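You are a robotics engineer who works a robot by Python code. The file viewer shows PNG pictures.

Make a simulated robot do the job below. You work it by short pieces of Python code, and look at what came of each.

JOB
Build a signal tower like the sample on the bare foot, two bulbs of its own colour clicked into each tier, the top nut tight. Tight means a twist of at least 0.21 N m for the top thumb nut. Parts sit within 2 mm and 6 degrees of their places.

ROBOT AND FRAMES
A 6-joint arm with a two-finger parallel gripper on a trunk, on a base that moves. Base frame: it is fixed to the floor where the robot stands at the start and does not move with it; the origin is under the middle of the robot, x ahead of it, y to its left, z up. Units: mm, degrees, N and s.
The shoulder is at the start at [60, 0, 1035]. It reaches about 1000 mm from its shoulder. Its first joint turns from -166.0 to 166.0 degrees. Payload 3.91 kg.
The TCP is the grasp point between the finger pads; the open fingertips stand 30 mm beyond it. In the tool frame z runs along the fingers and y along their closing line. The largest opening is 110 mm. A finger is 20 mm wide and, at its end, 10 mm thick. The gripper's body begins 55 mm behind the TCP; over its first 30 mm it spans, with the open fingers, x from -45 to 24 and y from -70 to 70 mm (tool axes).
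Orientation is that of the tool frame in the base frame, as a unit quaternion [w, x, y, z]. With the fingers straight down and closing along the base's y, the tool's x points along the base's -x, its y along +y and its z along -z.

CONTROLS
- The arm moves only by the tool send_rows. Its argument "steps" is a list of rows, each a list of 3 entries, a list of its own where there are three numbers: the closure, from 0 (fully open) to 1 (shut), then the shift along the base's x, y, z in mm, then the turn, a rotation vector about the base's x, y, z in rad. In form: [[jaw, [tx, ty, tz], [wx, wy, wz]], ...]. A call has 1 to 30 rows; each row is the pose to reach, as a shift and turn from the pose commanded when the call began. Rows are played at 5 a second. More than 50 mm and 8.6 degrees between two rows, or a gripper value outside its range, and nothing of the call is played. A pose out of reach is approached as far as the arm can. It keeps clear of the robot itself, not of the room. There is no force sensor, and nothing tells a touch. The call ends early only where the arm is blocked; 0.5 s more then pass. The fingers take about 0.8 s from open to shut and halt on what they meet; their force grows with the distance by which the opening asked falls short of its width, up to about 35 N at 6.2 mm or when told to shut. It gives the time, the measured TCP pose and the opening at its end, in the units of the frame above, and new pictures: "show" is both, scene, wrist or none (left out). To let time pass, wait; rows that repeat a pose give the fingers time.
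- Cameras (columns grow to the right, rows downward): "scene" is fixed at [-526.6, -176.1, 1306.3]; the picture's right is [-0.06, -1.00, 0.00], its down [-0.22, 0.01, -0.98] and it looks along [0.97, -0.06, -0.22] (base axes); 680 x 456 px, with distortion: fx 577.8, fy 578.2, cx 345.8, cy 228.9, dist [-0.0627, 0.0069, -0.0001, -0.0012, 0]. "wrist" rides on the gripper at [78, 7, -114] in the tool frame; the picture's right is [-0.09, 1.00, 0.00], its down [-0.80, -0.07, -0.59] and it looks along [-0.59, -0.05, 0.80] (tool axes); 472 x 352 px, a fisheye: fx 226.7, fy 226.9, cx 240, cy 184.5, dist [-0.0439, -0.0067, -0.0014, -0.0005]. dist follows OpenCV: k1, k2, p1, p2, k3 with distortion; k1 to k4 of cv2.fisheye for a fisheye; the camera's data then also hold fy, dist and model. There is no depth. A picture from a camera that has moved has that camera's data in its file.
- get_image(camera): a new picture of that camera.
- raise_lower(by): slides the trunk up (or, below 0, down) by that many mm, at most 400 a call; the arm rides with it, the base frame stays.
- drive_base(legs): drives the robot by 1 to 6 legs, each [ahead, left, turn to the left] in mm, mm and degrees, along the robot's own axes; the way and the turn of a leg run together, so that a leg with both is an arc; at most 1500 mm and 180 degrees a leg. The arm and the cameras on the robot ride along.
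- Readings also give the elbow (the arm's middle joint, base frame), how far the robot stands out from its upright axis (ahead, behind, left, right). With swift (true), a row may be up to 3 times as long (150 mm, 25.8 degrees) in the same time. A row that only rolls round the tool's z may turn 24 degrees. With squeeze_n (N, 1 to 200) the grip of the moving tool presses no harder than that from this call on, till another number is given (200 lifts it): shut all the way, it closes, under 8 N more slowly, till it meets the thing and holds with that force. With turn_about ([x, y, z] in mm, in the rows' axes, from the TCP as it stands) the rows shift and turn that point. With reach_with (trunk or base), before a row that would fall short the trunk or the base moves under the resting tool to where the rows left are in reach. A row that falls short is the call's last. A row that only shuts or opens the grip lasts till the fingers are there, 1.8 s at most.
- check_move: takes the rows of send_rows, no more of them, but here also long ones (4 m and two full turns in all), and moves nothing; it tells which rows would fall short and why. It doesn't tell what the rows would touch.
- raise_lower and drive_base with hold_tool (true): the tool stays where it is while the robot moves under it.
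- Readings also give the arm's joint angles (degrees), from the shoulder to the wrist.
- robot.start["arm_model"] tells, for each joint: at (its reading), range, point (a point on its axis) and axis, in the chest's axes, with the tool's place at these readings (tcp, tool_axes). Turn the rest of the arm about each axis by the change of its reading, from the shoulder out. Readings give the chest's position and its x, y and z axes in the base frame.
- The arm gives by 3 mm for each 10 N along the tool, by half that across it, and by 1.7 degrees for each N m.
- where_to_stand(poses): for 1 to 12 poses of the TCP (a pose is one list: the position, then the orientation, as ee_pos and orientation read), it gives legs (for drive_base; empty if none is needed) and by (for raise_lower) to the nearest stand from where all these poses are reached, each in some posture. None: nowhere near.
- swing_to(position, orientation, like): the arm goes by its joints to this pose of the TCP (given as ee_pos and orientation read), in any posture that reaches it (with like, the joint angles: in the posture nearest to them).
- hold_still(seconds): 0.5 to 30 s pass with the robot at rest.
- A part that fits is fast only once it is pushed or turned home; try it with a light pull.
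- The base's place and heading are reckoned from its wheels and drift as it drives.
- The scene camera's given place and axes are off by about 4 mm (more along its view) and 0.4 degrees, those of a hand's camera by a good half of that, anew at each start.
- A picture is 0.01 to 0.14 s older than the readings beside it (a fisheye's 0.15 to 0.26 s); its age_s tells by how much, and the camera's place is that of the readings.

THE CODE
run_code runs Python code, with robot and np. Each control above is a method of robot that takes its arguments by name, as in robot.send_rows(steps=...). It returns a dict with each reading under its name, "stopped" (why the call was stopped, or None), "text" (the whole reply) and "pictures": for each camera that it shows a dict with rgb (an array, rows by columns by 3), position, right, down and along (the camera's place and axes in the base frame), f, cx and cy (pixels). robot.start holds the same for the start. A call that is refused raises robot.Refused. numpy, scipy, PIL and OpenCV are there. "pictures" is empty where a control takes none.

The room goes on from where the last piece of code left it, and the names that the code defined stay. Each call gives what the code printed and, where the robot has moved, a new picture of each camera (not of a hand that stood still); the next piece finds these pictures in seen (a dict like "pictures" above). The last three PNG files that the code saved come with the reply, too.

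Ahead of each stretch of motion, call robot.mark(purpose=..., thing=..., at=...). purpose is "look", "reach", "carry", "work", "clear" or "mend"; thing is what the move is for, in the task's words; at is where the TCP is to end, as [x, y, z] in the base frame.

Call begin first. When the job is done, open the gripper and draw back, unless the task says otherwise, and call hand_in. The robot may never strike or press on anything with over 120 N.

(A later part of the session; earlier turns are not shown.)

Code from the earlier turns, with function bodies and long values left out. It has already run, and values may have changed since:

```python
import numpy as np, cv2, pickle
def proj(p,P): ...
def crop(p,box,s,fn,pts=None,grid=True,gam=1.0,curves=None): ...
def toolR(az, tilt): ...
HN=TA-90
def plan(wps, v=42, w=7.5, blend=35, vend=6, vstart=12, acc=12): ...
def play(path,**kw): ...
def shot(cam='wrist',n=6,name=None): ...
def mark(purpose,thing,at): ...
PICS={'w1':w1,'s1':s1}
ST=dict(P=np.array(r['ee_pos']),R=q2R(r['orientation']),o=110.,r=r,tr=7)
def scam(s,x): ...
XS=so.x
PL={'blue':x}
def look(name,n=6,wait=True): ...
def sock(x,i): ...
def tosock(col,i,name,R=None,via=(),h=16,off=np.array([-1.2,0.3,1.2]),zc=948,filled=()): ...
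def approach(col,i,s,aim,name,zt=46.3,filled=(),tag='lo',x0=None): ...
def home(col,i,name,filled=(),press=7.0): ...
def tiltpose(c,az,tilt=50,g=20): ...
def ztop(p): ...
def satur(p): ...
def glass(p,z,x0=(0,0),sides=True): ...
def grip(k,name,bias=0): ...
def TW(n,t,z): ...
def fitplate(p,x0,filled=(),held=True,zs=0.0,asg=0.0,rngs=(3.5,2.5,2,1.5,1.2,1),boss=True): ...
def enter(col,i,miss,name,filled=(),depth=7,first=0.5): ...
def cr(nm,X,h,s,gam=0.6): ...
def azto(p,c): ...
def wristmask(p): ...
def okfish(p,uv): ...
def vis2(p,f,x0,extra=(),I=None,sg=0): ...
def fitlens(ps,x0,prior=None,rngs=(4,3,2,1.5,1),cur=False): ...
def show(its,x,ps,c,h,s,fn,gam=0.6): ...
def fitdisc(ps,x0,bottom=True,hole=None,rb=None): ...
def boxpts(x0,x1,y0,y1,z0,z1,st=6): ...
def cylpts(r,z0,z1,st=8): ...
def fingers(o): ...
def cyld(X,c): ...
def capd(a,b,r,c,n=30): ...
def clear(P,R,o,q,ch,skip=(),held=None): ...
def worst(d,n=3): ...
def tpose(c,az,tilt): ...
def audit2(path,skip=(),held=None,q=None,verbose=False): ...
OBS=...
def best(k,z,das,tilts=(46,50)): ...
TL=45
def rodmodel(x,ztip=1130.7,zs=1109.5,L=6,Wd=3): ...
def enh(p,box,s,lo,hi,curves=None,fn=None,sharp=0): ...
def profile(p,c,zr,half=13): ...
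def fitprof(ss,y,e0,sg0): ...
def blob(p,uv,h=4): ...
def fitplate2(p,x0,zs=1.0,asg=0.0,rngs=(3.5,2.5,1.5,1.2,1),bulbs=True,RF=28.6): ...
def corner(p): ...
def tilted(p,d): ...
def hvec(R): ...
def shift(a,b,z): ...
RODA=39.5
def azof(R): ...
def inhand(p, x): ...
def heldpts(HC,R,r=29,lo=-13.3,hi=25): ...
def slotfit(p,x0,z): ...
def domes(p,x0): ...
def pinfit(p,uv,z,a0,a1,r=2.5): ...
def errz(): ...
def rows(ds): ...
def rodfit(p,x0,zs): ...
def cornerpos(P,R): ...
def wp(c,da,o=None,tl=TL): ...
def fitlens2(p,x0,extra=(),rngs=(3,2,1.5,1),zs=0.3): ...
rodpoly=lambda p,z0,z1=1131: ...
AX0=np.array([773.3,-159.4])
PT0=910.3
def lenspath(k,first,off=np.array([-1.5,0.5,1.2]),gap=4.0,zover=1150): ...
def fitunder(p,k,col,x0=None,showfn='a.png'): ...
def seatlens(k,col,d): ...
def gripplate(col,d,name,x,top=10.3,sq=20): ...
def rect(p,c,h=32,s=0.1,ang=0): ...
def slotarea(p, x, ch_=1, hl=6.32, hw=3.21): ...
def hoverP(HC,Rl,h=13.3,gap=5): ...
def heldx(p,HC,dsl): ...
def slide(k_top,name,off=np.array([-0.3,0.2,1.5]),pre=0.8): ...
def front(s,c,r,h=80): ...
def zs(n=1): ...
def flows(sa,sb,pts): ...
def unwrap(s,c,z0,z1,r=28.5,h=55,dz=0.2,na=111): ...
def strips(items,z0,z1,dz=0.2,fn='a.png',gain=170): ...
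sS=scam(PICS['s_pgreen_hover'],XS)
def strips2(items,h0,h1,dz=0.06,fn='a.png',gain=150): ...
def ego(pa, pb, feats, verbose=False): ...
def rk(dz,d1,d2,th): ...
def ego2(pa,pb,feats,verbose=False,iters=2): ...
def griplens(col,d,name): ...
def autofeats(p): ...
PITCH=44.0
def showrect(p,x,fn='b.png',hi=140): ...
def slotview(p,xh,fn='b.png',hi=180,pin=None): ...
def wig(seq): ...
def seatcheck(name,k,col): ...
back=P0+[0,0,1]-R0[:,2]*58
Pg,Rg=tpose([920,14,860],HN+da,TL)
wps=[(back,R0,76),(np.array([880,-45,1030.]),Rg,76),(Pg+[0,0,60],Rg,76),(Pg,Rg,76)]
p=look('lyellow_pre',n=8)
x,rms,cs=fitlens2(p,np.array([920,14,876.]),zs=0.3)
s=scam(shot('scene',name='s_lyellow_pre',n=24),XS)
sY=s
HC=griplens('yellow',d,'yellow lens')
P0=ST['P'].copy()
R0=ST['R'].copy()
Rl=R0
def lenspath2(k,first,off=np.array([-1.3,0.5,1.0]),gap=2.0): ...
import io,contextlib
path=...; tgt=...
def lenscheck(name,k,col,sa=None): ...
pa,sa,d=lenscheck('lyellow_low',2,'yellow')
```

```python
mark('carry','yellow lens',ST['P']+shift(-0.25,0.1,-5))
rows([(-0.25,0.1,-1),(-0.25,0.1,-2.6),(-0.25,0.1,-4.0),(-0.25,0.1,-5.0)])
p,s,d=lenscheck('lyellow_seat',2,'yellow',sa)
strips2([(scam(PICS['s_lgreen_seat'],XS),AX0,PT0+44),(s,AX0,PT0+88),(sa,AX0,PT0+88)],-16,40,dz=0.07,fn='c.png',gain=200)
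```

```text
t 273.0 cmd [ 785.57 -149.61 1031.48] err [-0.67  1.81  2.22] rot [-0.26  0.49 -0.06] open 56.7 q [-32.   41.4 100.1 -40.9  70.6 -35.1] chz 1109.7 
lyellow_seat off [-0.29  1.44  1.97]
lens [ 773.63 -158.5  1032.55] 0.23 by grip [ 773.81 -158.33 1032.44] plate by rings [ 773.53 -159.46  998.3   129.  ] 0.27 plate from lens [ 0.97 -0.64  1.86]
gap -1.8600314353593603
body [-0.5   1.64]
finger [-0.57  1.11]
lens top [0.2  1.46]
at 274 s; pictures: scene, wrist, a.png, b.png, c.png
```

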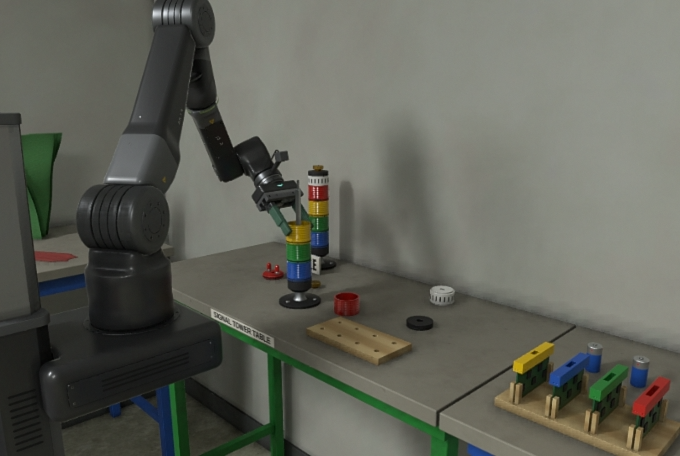

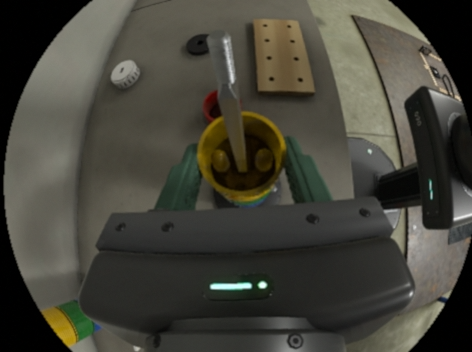

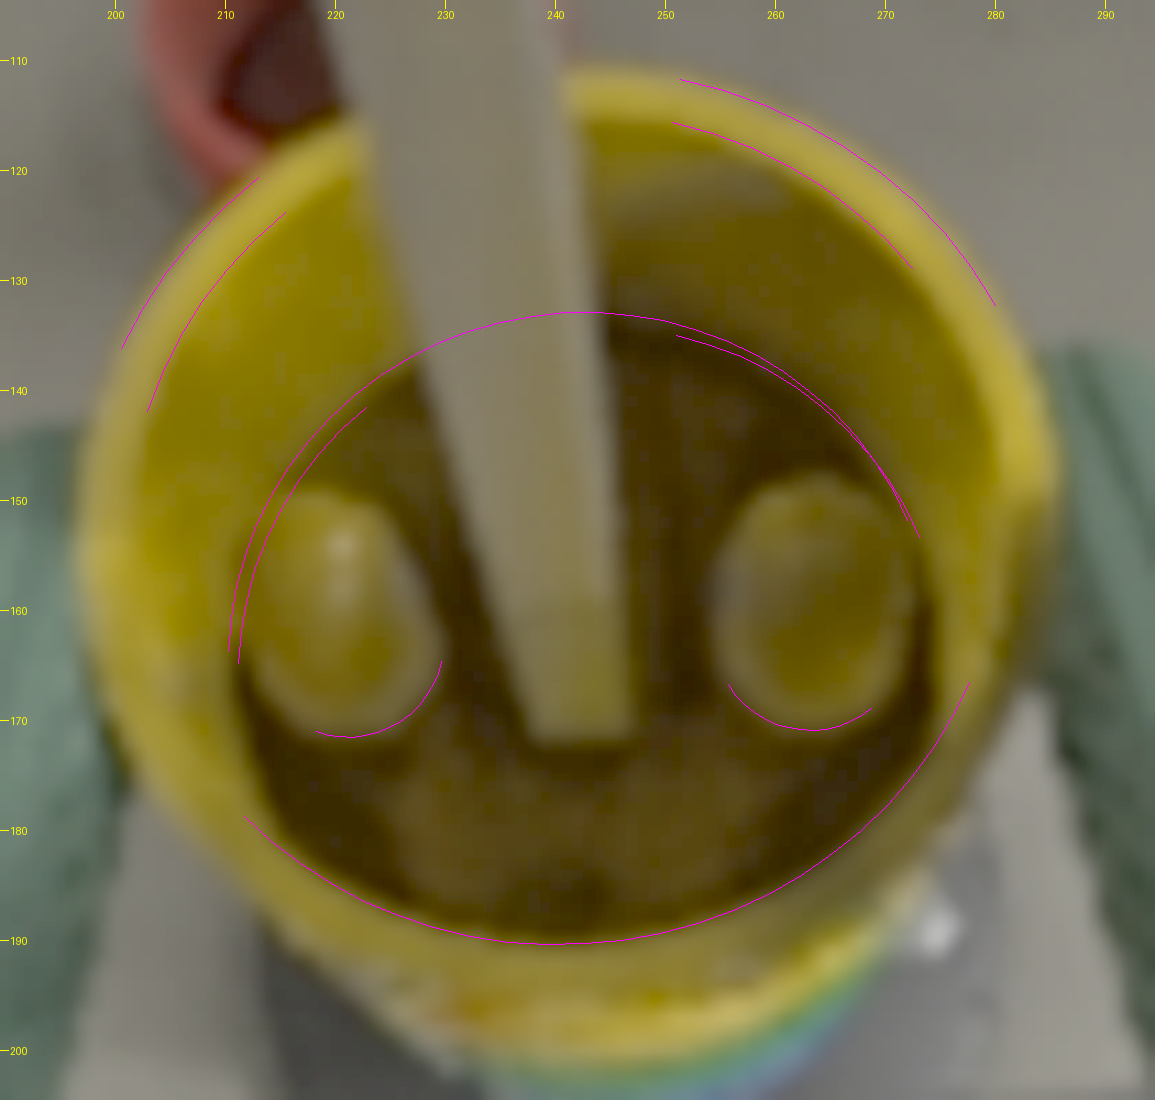

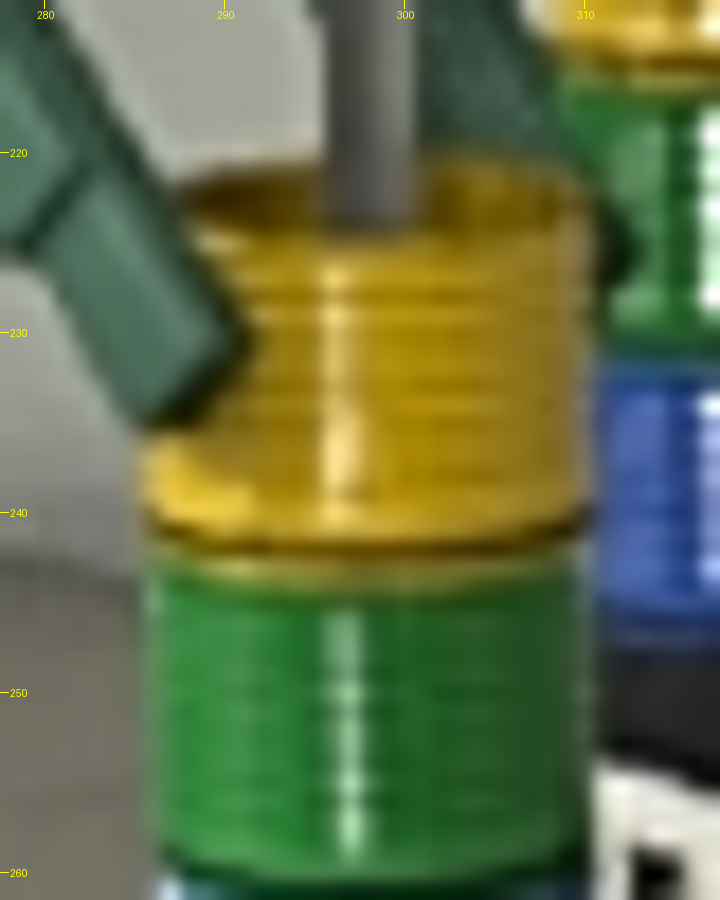

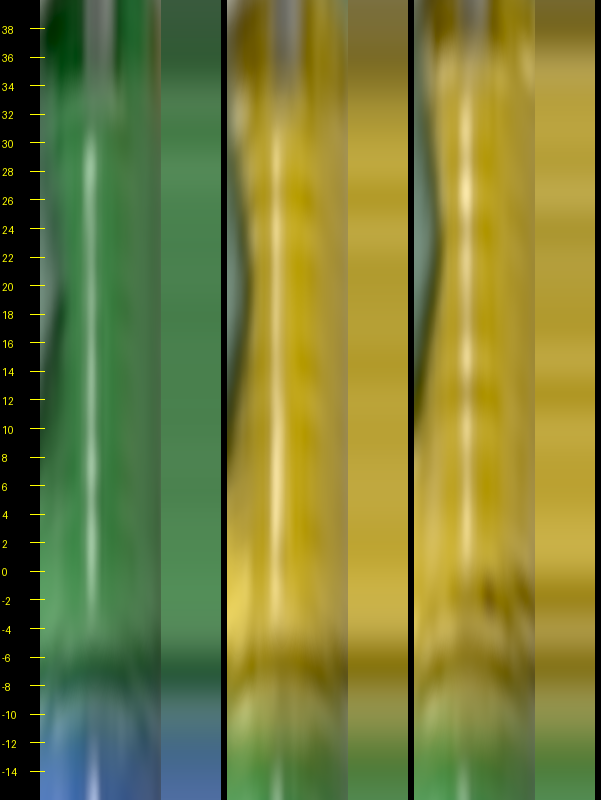

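```python
OBS['tower']=[OBS['tower'][0],(773,-159.3,29,1032),OBS['tower'][2]]
best('p_red',842.5,[-25,-15,-10,-5,5,-100,-110],tilts=(45,))
P0=ST['P'].copy(); R0=ST['R'].copy()
back=P0+[0,0,1.5]-R0[:,2]*58; g=PL['red']
for da in (-10,):
    Pg,Rg=tpose([g[0],g[1],856.5],HN+da,TL)
    wps=[(back,R0,76),(np.array([900,-70,1040.]),toolR(HN-50,TL),76),(Pg+[0,0,60]-hvec(Rg)*12,Rg,76),(Pg,Rg,76)]
    path=plan(wps,blend=45,vstart=8,vend=5)
    print(da,len(path),audit2(path[3:],skip=('p_red',),verbose=True))
```

```text
p_red 45 -25 [([-40, 62, 101, -98, 40, -24], [('table', 38), ('sign', 64), ('nut', 84)])]
p_red 45 -15 [([-35, 61, 105, -116, 37, -18], [('table', 38), ('sign', 71), ('nut', 81)])]
p_red 45 -10 [([-33, 60, 106, -125, 36, -16], [('table', 38), ('sign', 75), ('nut', 81)])]
p_red 45 -5 [([-31, 60, 107, -135, 35, -13], [('table', 38), ('sign', 79), ('nut', 81)])]
p_red 45 5 [([-25, 59, 107, -153, 32, -8], [('table', 38), ('tower', 74), ('sign', 79)])]
p_red 45 -100 [([-42, 75, 56, -26, 88, -28], [('sign', 25), ('table', 38), ('sample', 73)])]
p_red 45 -110 [([-40, 77, 50, -21, 94, -24], [('sign', 16), ('table', 38), ('sample', 65)])]
[ 839. -108. 1065.] [-40.  39.  97. -41.  73. -40.] [('tower', 32), ('sample', 166), ('nut', 185)]
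[ 855.  -98. 1058.] [-42.  39.  99. -45.  69. -42.] [('tower', 39), ('sample', 163), ('nut', 182)]
[ 871.  -88. 1052.] [-44.  40. 100. -48.  66. -43.] [('tower', 48), ('sample', 160), ('sign', 177)]
[ 887.  -78. 1045.] [-45.  40. 101. -52.  62. -44.] [('tower', 61), ('sample', 152), ('sign', 171)]
[ 902.  -71. 1034.] [-46.  41. 103. -57.  57. -44.] [('tower', 73), ('sample', 143), ('sign', 162)]
[ 914.  -69. 1018.] [-45.  42. 105. -65.  51. -43.] [('tower', 83), ('sample', 137), ('sign', 148)]
[ 926.  -68. 1001.] [-44.  44. 107. -74.  46. -41.] [('tower', 94), ('sample', 132), ('sign', 135)]
[937. -67. 983.] [-42.  45. 109. -85.  41. -37.] [('tower', 106), ('sign', 121), ('sample', 130)]
[949. -67. 966.] [-39.  47. 110. -97.  37. -33.] [('sign', 108), ('tower', 114), ('p_red', 119)]
[959. -66. 949.] [ -36.   49.  110. -110.   34.  -28.] [('sign', 98), ('p_red', 105), ('nut', 112)]
[964. -69. 929.] [ -35.   52.  109. -117.   34.  -23.] [('p_red', 87), ('sign', 87), ('table', 96)]
[967. -72. 908.] [ -34.   55.  108. -121.   34.  -20.] [('p_red', 69), ('table', 75), ('sign', 79)]
[968. -75. 893.] [ -33.   57.  107. -123.   35.  -18.] [('p_red', 56), ('table', 60), ('sign', 76)]
[969. -76. 885.] [ -33.   59.  107. -124.   35.  -17.] [('p_red', 49), ('table', 52), ('sign', 75)]
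rows 14 ok True [('tower', 32), ('p_red', 49), ('table', 52), ('sign', 75), ('nut', 82)] qend [ -33.   59.  107. -124.   35.  -17.] max dq [ 8.  3.  3. 13.  5.  5.]
-10 17 (True, np.float64(31.999325351065202), array([ -33.19,   58.57,  106.54, -123.95,   35.18,  -17.47]))
at 274 s; pictures: none, as the robot has not moved
```

```python
mark('clear','yellow lens',back)
play([(P0+[0,0,1.3],R0,0),(P0+[0,0,1.3],R0,76)])
# keep the heading until the fingers are clear of the lens
wps=[(back,R0,76),(np.array([900,-70,1040.]),toolR(HN-50,TL),76),(Pg+[0,0,60]-hvec(Rg)*12,Rg,76),(Pg,Rg,76)]
path=plan(wps,blend=45,vstart=8,vend=5)
g_,mc,_=audit2(path[:4]); assert mc>3
mark('reach','red plate',Pg)
play(path)
p=look('pred_pre',n=8); p['col']='red'
x,rms,cs=fitplate2(p,PL['red'].copy(),0.3); d=tilted(p,x[:3]-corner(p)); print(x,rms,d,slotarea(p,x,0))
crop(p,(180,95,305,210),8,'a.png',gam=0.7,curves=cs)
s=scam(shot('scene',name='s_pred_pre',n=24),XS)
strips([(sS,(1078,-216)),(s,AX0)],885,1050,dz=0.17,fn='b.png',gain=200)
```

```text
t 274.4 cmd [ 785.57 -149.61 1032.78] err [-0.87  0.91  1.12] rot [0.3  0.16 0.  ] open 75.8 q [-31.9  41.1 100.2 -40.6  70.3 -35.6] chz 1109.7 
rows 4 ok True [('tower', 8), ('sample', 162), ('nut', 167), ('l_red', 174), ('p_red', 184)] qend [-40.  39.  97. -41.  73. -40.] max dq [3. 1. 2. 3. 3. 2.]
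t 278.2 cmd [969.02 -76.11 884.78] err [-1.22  0.21  0.12] rot [-0.05 -0.12 -0.1 ] open 75.8 q [ -33.4   58.3  106.9 -123.8   35.3  -17.3] chz 1109.8 
pred_pre off [-1.7   0.28  0.4 ]
[977.08 -89.42 853.01  43.49] 0.2514565313993975 [ 2.49 -1.49 -3.91] (array([977.05, -89.59,  40.01,   6.3 ,   3.21,   1.3 ]), np.float64(1.4903641992157322))
at 279 s; pictures: scene, wrist, a.png, b.png
```

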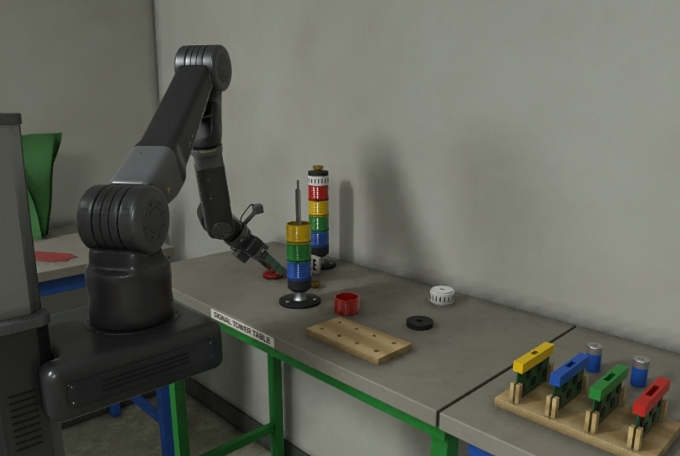

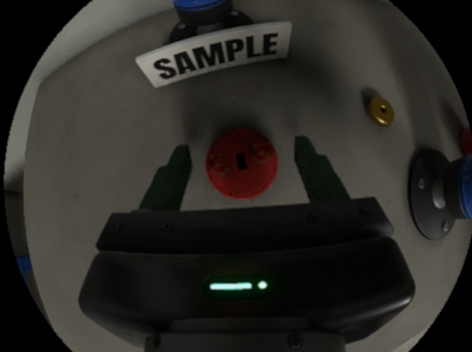

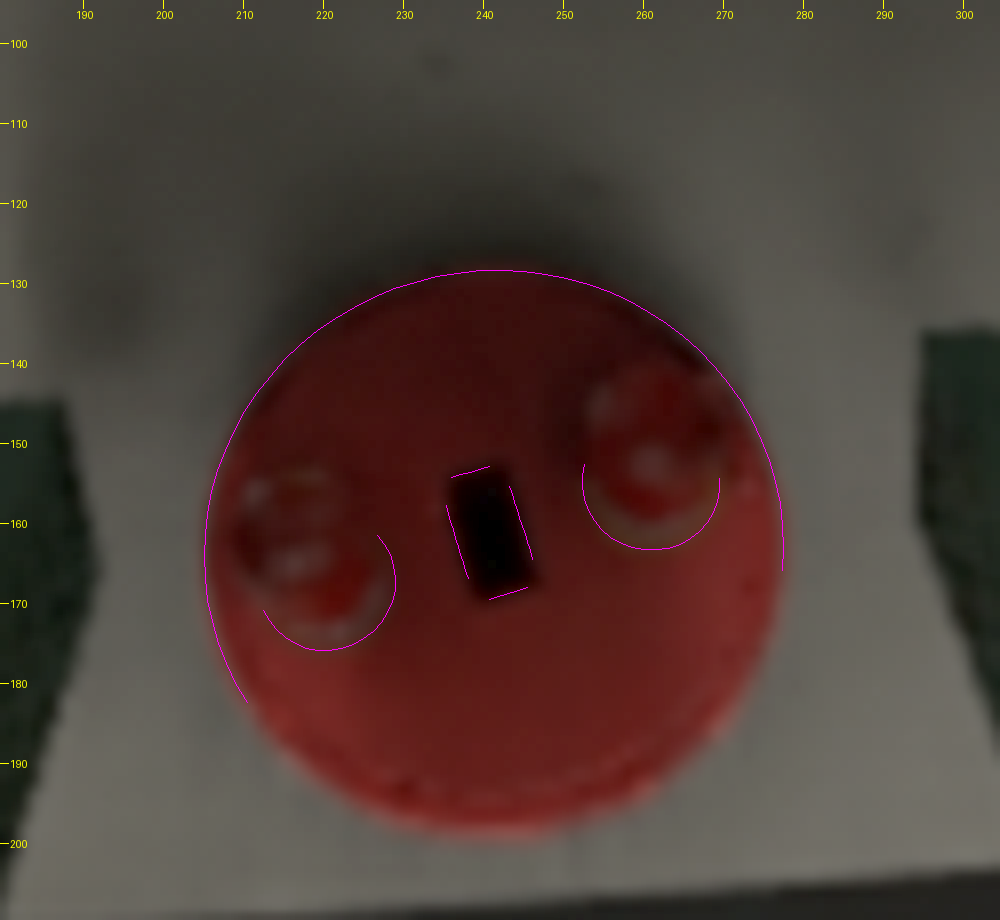

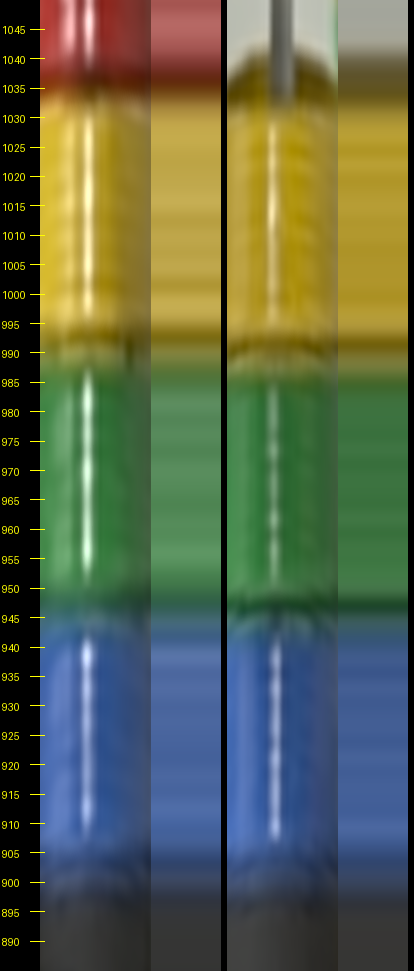

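```python
p=gripplate('red',d,'red plate',x)
x[3]=45.4
x,rms,cs=fitplate2(p,x,0.3); print(x,rms,tilted(p,x[:3]-corner(p)))
print('domes',domes(p,x),'slot',slotfit(p,x,x[2]),slotarea(p,x,0))
HC,dsl=inhand(p,x); print(HC,dsl)
crop(p,(190,105,295,205),10,'a.png',gam=0.6,curves=cs)
showrect(p,x)
```

```text
t 280.6 cmd [971.57 -77.5  870.57] err [-2.77  1.6   2.43] rot [ 0.07  0.1  -0.09] open 54.9 q [ -33.2   60.2  105.9 -124.9   35.6  -16.2] chz 1109.7 
pred_grip off [-2.41  0.85  1.64]
opening 54.9
[976.43 -89.3  854.42  44.54] 0.3186296165019593 [ 0.47  0.14 10.51]
domes (np.float64(44.58121334686825), np.float64(32.22909701489861), array([976.43, -89.18])) slot (array([976.5 , -89.43,  44.64]), 0.26931615100952416) (array([976.5 , -89.62,  45.26,   6.28,   3.38,   1.14]), np.float64(1.4931277144374742))
[-2.24  0.14 22.89] 14.13779571875375
at 281 s; pictures: scene, wrist, a.png, b.png
```

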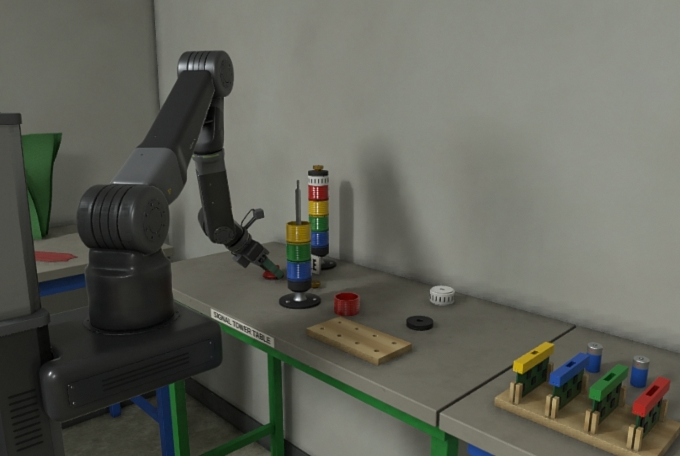

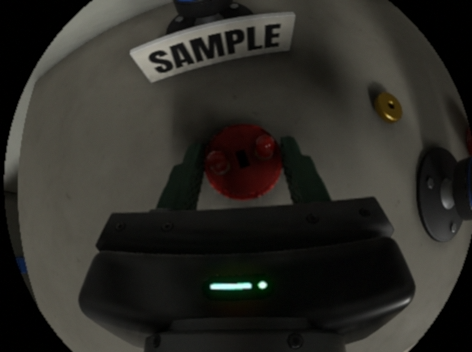

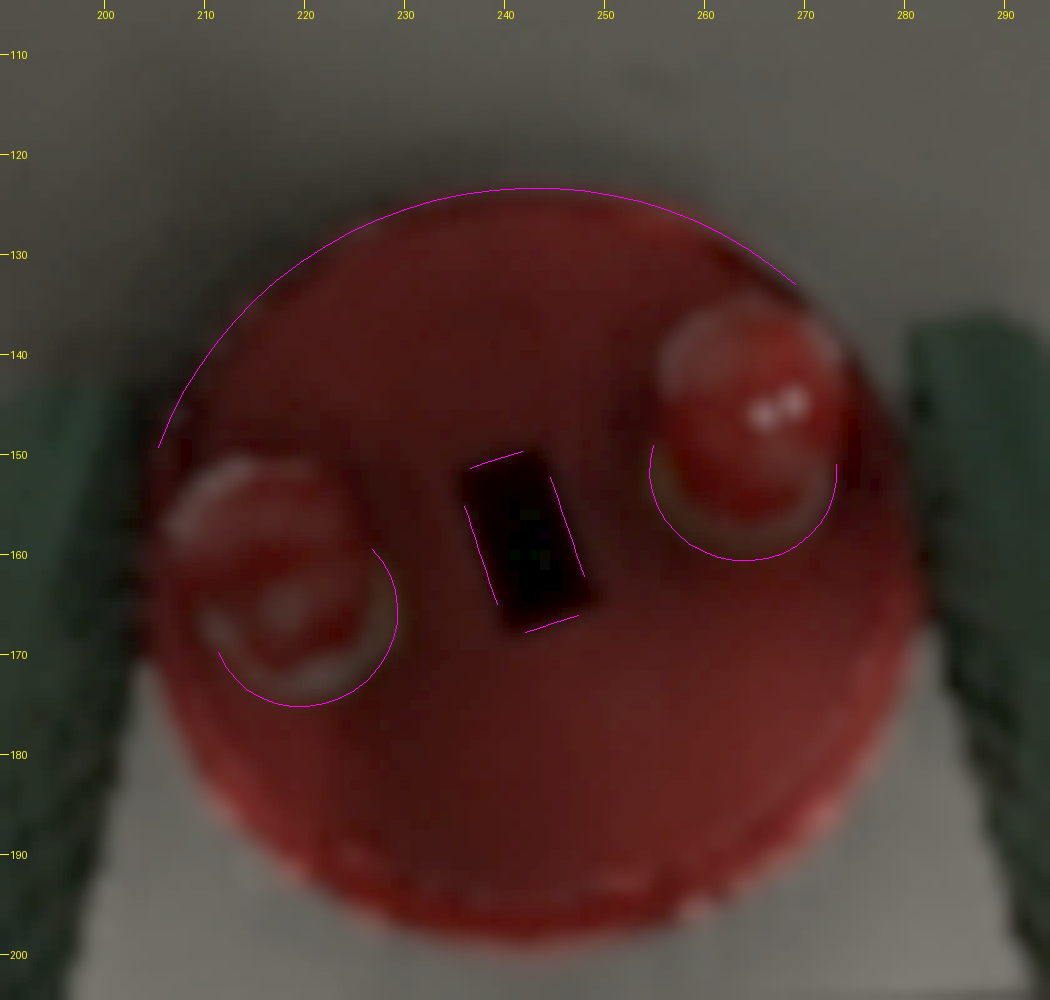

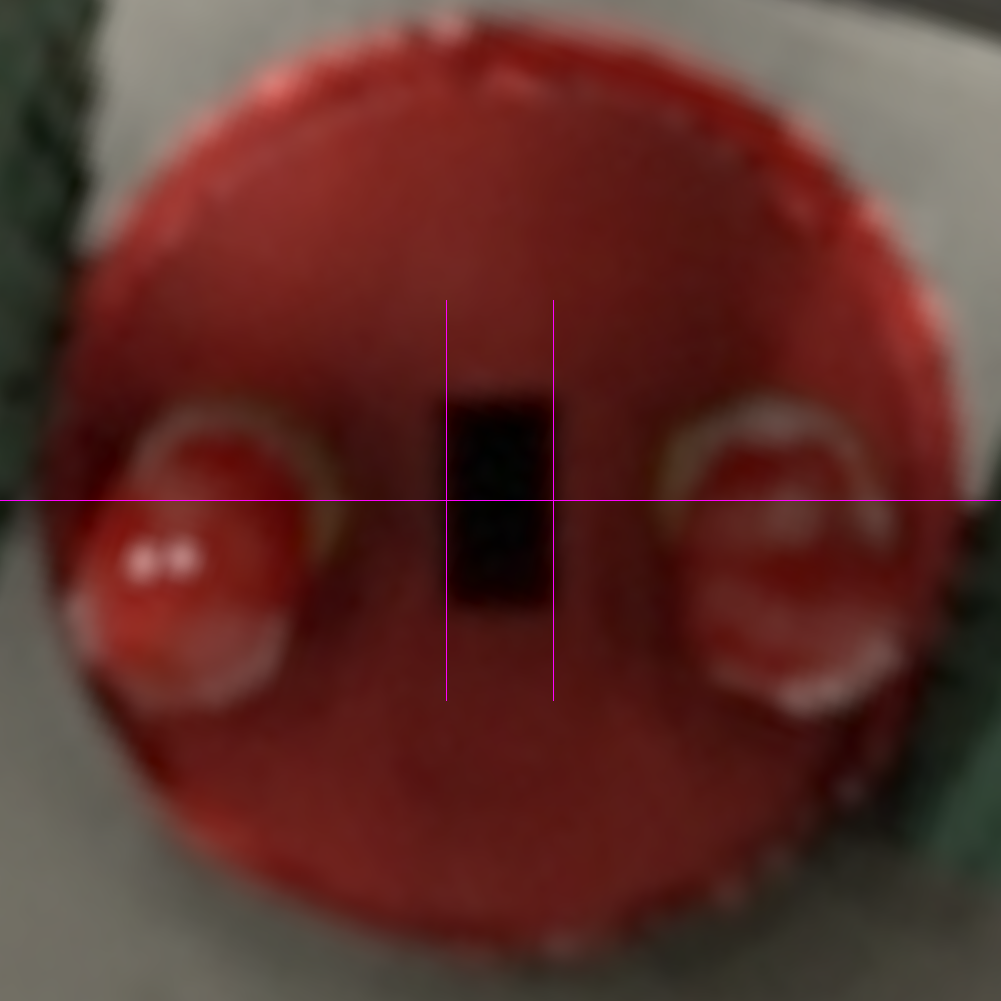

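```python
dsl=14.7
OBS.pop('p_red',None)
Rl=toolR(RODA-180-dsl,TL)
TIP=np.array([774.4,-159.9,1130.8]); OFFR=np.array([0,0.3,1.2])
Ph=hoverP(HC,Rl); P0=ST['P'].copy(); R0=ST['R'].copy(); print(Ph)
held=heldpts(HC,R0)
wps=[(P0+[0,0,50],toolR(HN-14,TL),None),(np.array([890,-110,1100.]),toolR(HN-70,TL),None),(Ph+[32,14,20],Rl,None),(Ph+[0,0,10],Rl,None),(Ph,Rl,None)]
path=plan(wps,blend=40,vstart=6,vend=4)
print(len(path),audit2(path[1:],held=held))
print([(np.round(P+R@HC,0).tolist(),round(azof(R)-HN)) for P,R,o in path])
```

```text
[ 787.71 -154.2  1165.67]
rows 18 ok True [('tower', 17), ('sign', 65), ('table', 71), ('nut', 97), ('sample', 102)] qend [-29.  34.  85. -31.  96. -40.] max dq [ 2.  4.  3. 14.  6.  6.]
19 (True, np.float64(16.896578351257496), array([-28.98,  33.63,  84.5 , -30.66,  95.7 , -39.55]))
[([979.0, -90.0, 864.0], -11), ([978.0, -91.0, 886.0], -13), ([973.0, -93.0, 912.0], -17), ([961.0, -97.0, 935.0], -24), ([949.0, -102.0, 958.0], -31), ([936.0, -106.0, 981.0], -39), ([924.0, -110.0, 1004.0], -46), ([912.0, -114.0, 1027.0], -53), ([899.0, -118.0, 1050.0], -60), ([887.0, -122.0, 1073.0], -67), ([873.0, -126.0, 1093.0], -74), ([857.0, -131.0, 1110.0], -82), ([842.0, -136.0, 1127.0], -89), ([827.0, -140.0, 1144.0], -96), ([815.0, -144.0, 1159.0], -102), ([801.0, -149.0, 1165.0], -106), ([784.0, -156.0, 1161.0], -106), ([775.0, -160.0, 1155.0], -106), ([774.0, -160.0, 1148.0], -106)]
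at 281 s; pictures: none, as the robot has not moved
```

```python
mark('carry','red plate',Ph)
play(path)
p=look('pred_hover',n=12); p['col']='red'
xh=heldx(p,HC,dsl); print('by grip',xh,'gap',xh[2]-13.3-TIP[2])
x,rms,cs=fitplate2(p,xh,2.0); print(x,rms,inhand(p,x),'domes',domes(p,xh))
showrect(p,xh,'a.png',hi=200); slotview(p,xh,hi=150)
```

```text
t 285.3 cmd [ 787.71 -154.2  1165.67] err [-1.81 -2.5   1.63] rot [-0.   -0.07  0.22] open 54.9 q [-28.9  33.5  84.3 -30.8  95.8 -39.9] chz 1109.7 
pred_hover off [-1.02 -2.35  1.14]
by grip [ 773.46 -162.54 1148.98  -50.38] gap 4.880263868317343
[ 773.36 -162.97 1148.94  -49.17] 0.3051035843134666 (array([-2.08, -0.21, 23.12]), np.float64(15.904648304728312)) domes (np.float64(-52.07364419351635), np.float64(33.34199288306028), array([ 773.46, -162.08]))
at 286 s; pictures: scene, wrist, a.png, b.png
```

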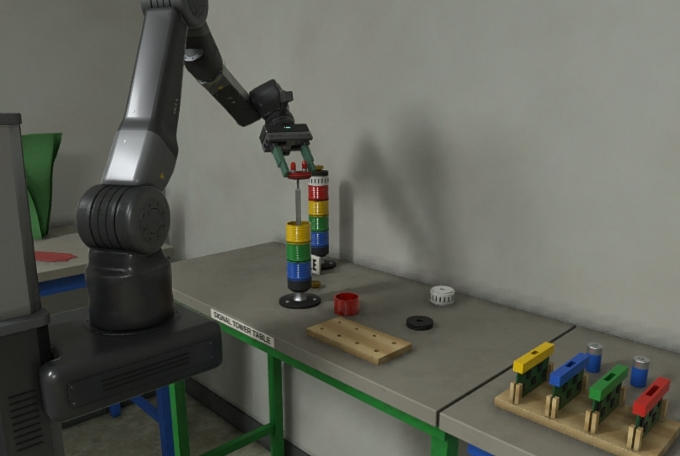

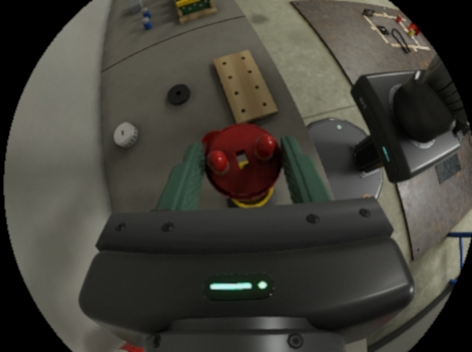

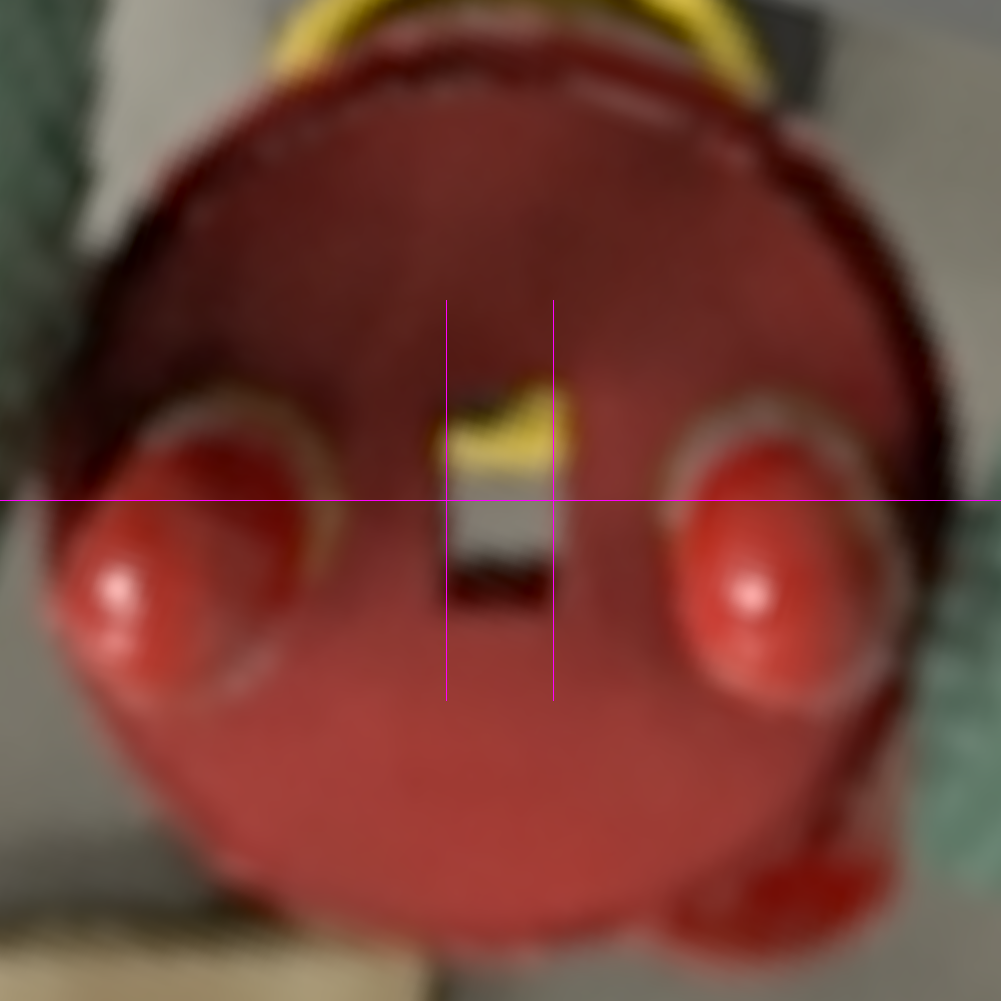

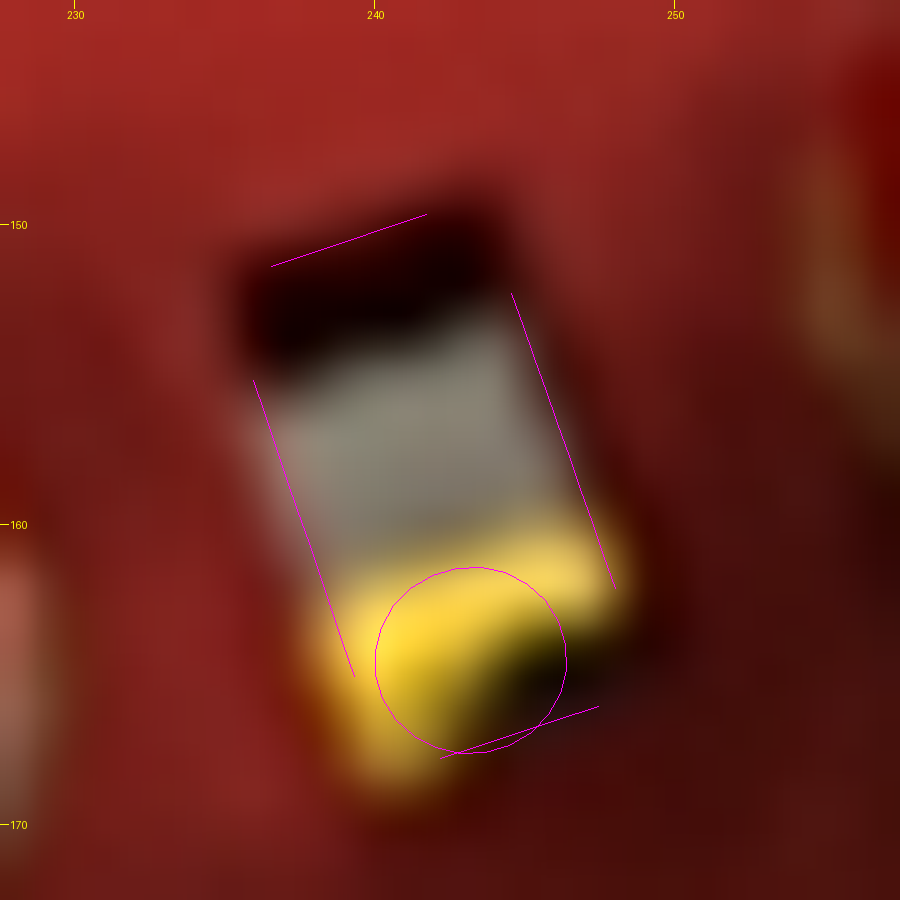

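```python
a0=azof(p['Rm'])
y,rms,c=pinfit(p,(246.2,166.7),1130.8,a0-10,a0+90); d=tilted(p,y-xh[:3]); print(y,rms,d)
mark('carry','red plate',ST['P']+shift(-1.6,2.2,-22))
rows([(-1.0,1.4,-1.2),(-1.6,2.2,-2.8)])
p=look('pred_hover2',n=12); p['col']='red'
xh=heldx(p,HC,dsl); print('by grip',xh,'gap',xh[2]-13.3-TIP[2])
slotview(p,xh,hi=170)
y,rms,c=pinfit(p,proj(p,[xh[0],xh[1],1130.8])[0],1130.8,a0-60,a0+70); d=tilted(p,y-xh[:3]); print(y,rms,d)
```

```text
[ 773.99 -159.73 1130.8 ] 0.1515904849349214 [ -1.67   2.3  -18.18]
t 286.5 cmd [ 788.24 -151.53 1162.87] err [-1.04 -1.27  1.43] rot [-0.04 -0.18  0.37] open 55.0 q [-29.3  33.4  84.8 -30.5  95.5 -39.3] chz 1109.7 
pred_hover2 off [-1.44 -1.41  1.17]
by grip [ 773.54 -158.97 1146.24  -50.29] gap 2.1428042475026814
[ 773.77 -159.44 1130.8 ] 0.09994626726029886 [ -0.02  -0.52 -15.44]
at 287 s; pictures: scene, wrist, b.png
```

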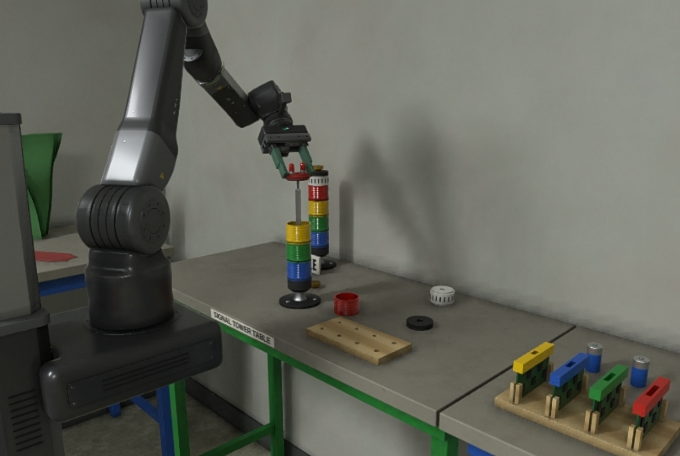

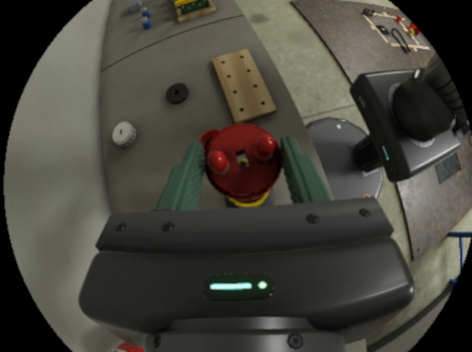

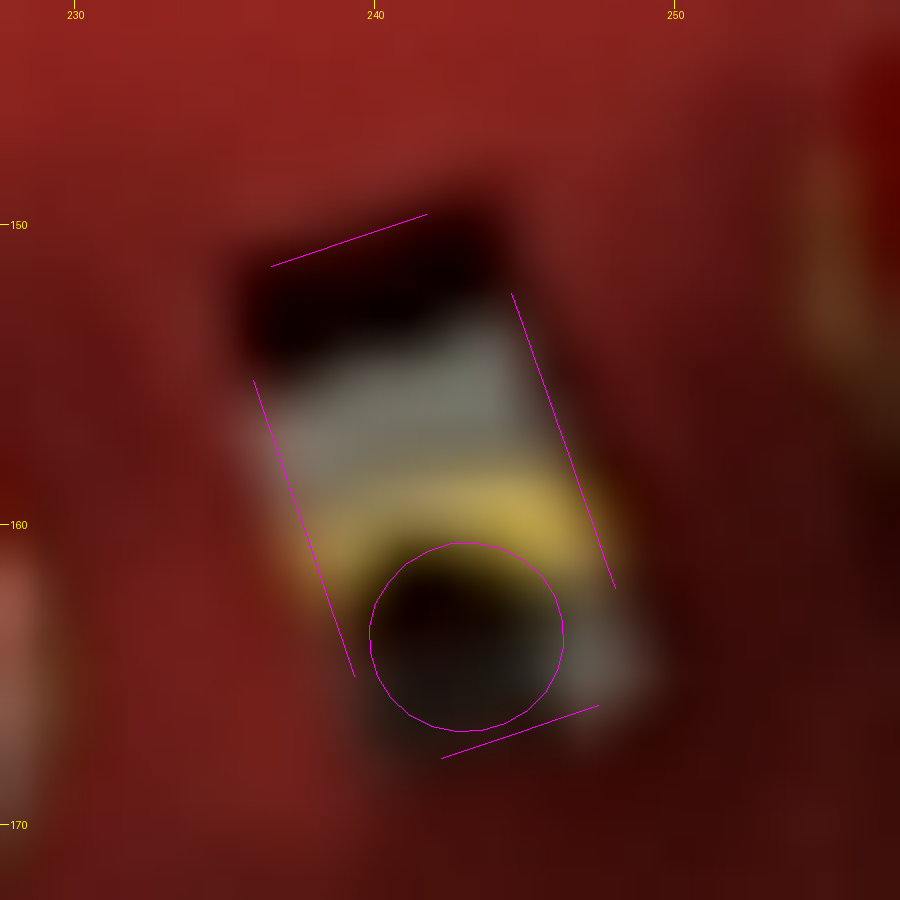

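```python
rows([(0,-0.4,-2),(0,-0.4,-4.5),(0,-0.4,-7)])
print('errz',errz())
if errz()<3.4:
    rows([(0,0,-6),(0,0,-13)])
p=look('pred_pin',n=10); p['col']='red'
xh=heldx(p,HC,dsl); print('by grip',xh,'bottom',xh[2]-13.3)
slotview(p,xh)
```

```text
t 287.9 cmd [ 788.41 -151.89 1155.87] err [-1.21 -1.21  1.93] rot [-0.11 -0.09  0.26] open 55.0 q [-29.3  33.8  85.4 -30.6  94.6 -38.8] chz 1109.8 
errz 1.9255235960872596
t 288.9 cmd [ 788.41 -151.89 1142.87] err [-0.81 -0.11  1.63] rot [ 0.13 -0.19  0.16] open 55.0 q [-29.3  34.9  86.2 -30.4  93.1 -37.9] chz 1109.7 
pred_pin off [-0.74 -0.53  1.46]
by grip [ 774.42 -158.45 1126.52  -50.32] bottom 1113.222222920525
at 289 s; pictures: scene, wrist, b.png
```

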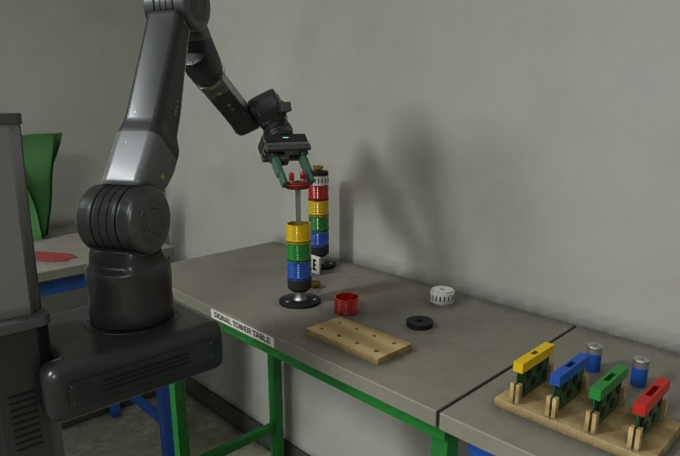

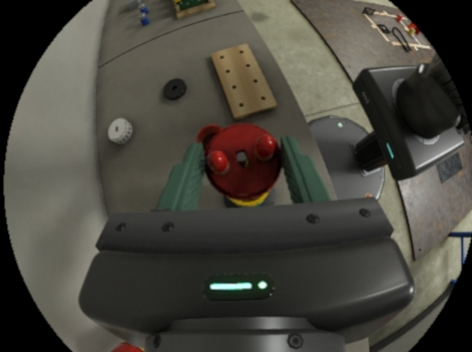

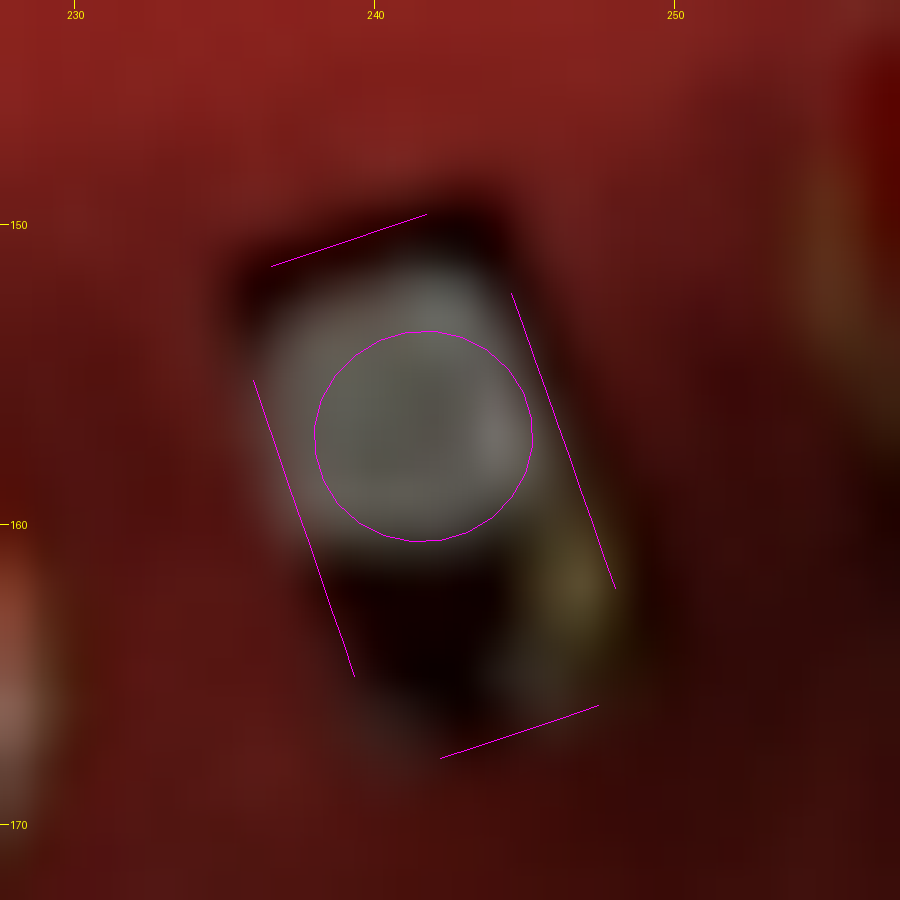

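```python
rows([(0.45,-0.5,-3),(0.45,-0.5,-6),(0.45,-0.5,-9)])
print('errz',errz())
ok=errz()<3.5
if ok:
    rows([(0,0,-4),(0,0,-8)]); print('errz',errz(),ST['r']['ee_pos']-ST['P']); ok=errz()<3.6
if ok:
    print('cmd plate',ST['P']+ST['R']@HC)
    slide(PT0+3*PITCH,'red plate',off=np.array([-0.8,-0.5,0]),pre=1.3)
pa=look('pred_seat',n=10); pa['col']='red'
xh=heldx(pa,HC,dsl); print('by grip',xh,'seat',PT0+3*PITCH)
sa=scam(shot('scene',name='s_pred_seat',n=24),XS)
strips2([(sY,AX0,PT0+88),(sa,AX0,PT0+132),(scam(PICS['s_pyellow_seat'],XS),AX0,PT0+88)],-24,22,gain=190)
u,v=proj(sa,[773,-159,PT0+3*PITCH])[0].round()
enh(sa,(u-20,v-20,u+20,v+25),20,0,200,fn='b.png',sharp=0.5)
```

```text
t 290.5 cmd [ 788.21 -152.54 1133.87] err [-1.31 -0.86  1.43] rot [ 0.13 -0.19  0.16] open 55.0 q [-29.3  35.5  86.7 -30.4  92.  -37.3] chz 1109.7 
errz 1.4255235960872596
t 291.2 cmd [ 788.21 -152.54 1125.87] err [-0.81 -0.26  0.73] rot [ 0.2  -0.02  0.13] open 55.0 q [-29.2  36.3  87.2 -30.4  91.  -36.8] chz 1109.7 
errz 0.7255235960872142 [-0.81 -0.26  0.73]
cmd plate [ 774.9  -158.54 1108.1 ]
rows 7 ok True [('tower', 31), ('sample', 144), ('l_red', 176), ('nut', 191), ('sign', 218)] qend [-29.  42.  90. -31.  83. -32.] max dq [0. 2. 1. 0. 3. 1.]
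(True, np.float64(30.881523836871075), array([-29.15,  42.39,  90.44, -30.65,  83.13, -31.94])) [ 788.21 -152.54 1125.87] [ 787.41 -152.9  1058.77]
t 292.9 cmd [ 787.41 -152.9  1058.77] err [-0.81 -0.6   0.73] rot [ 0.2  -0.02  0.13] open 55.0 q [-29.2  42.1  90.5 -30.7  83.2 -32.2] chz 1109.7 
pred_seat off [-0.47 -0.49  1.57]
by grip [ 773.65 -159.4  1042.56  -50.4 ] seat 1042.3
at 293 s; pictures: scene, wrist, a.png, b.png
```

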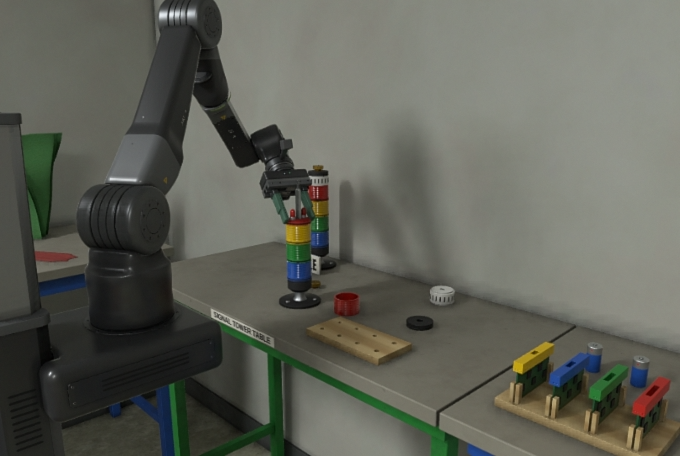

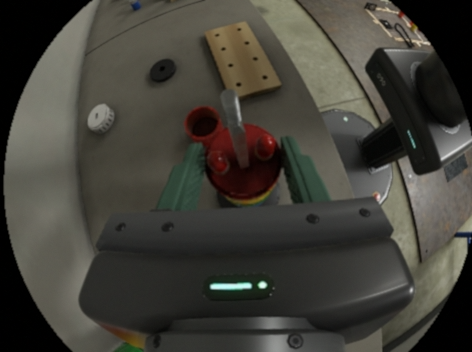

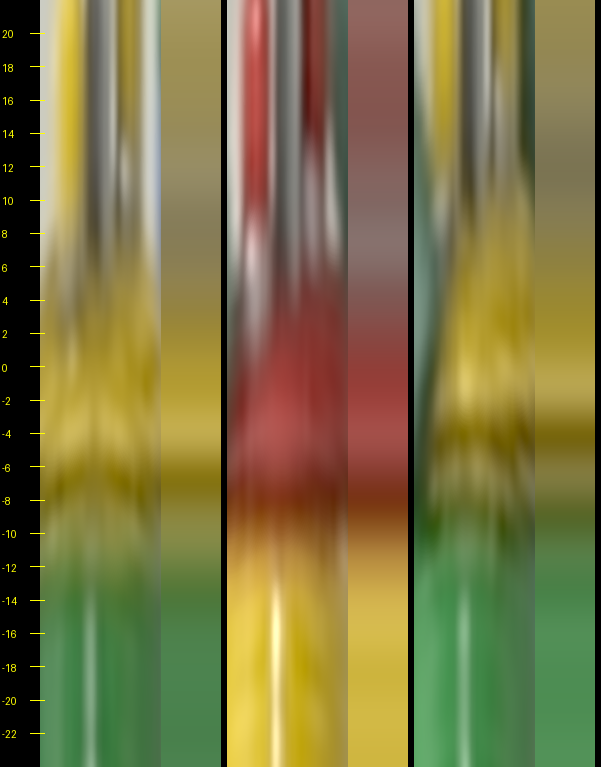

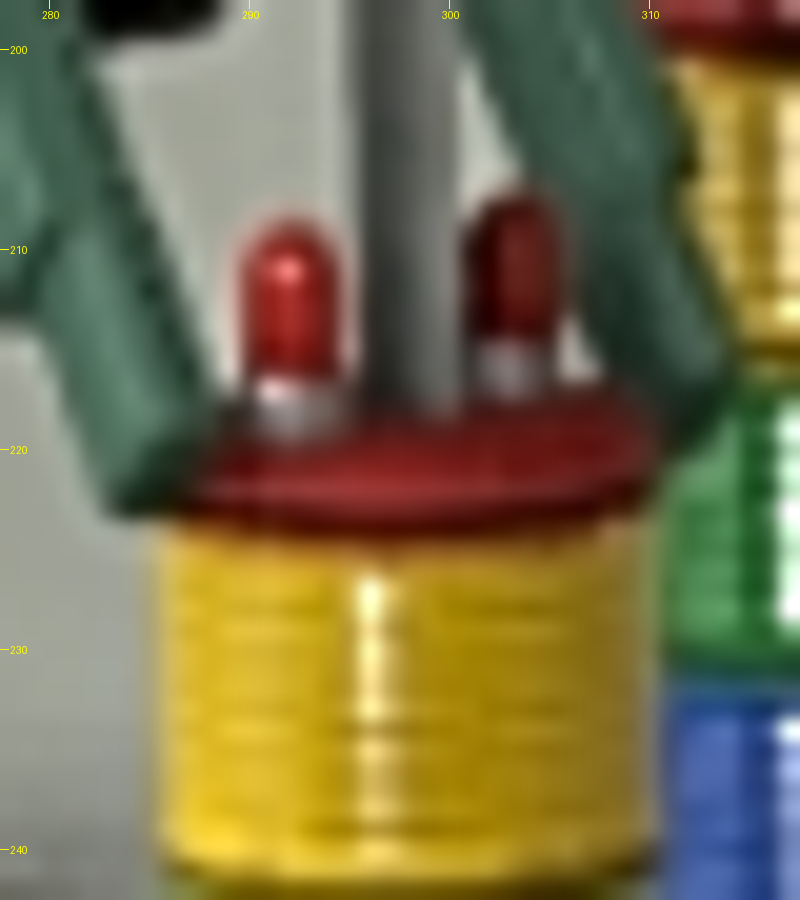

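```python
OBS['tower']=[OBS['tower'][0],(773,-159.3,29,1042),OBS['tower'][2],(773,-159.3,22,1073)]
best('l_red',849,[-30,-20,-10,0,10,20,-130,-140,-150],tilts=(45,))
best('l_red',849,[-20,-10,0,10,-130,-150],tilts=(30,))
best('buz',850,[-70,-60,-50,-40,-30],tilts=(45,))
best('cap',842,[-60,-40,-20,0],tilts=(45,))
```

```text
l_red 45 -30 [([11, 57, 121, -161, 43, -1], [('tower', 0), ('board', 22), ('table', 44)])]
l_red 45 -20 []
l_red 45 -10 []
l_red 45 0 []
l_red 45 10 []
l_red 45 20 []
l_red 45 -130 [([-10, 66, 79, -28, 74, -23], [('tower', -13), ('table', 44), ('board', 57)])]
l_red 45 -140 [([-8, 67, 74, -23, 79, -20], [('tower', -17), ('table', 44), ('board', 64)])]
l_red 45 -150 [([-6, 69, 70, -17, 84, -16], [('tower', -14), ('table', 44), ('board', 62)])]
l_red 30 -20 []
l_red 30 -10 []
l_red 30 0 []
l_red 30 10 []
l_red 30 -130 [([-7, 60, 86, -24, 59, -27], [('tower', -32), ('board', 53), ('table', 65)])]
l_red 30 -150 [([-4, 61, 79, -14, 67, -18], [('tower', -13), ('board', 58), ('table', 65)])]
buz 45 -70 [([2, 70, 73, -72, 43, -54], [('tower', 13), ('wall', 29), ('table', 45)])]
buz 45 -60 [([5, 68, 79, -86, 35, -51], [('tower', 29), ('wall', 30), ('table', 45)])]
buz 45 -50 [([9, 66, 83, -103, 28, -44], [('wall', 33), ('table', 45), ('tower', 50)])]
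buz 45 -40 [([13, 65, 85, -123, 22, -36], [('wall', 37), ('table', 45), ('cap', 72)])]
buz 45 -30 [([18, 64, 84, -149, 15, -22], [('wall', 43), ('table', 45), ('cap', 67)])]
cap 45 -60 [([20, 61, 104, -127, 35, -17], [('table', 37), ('board', 39), ('l_red', 41)])]
cap 45 -40 []
cap 45 -20 []
cap 45 0 []
at 293 s; pictures: none, as the robot has not moved
```

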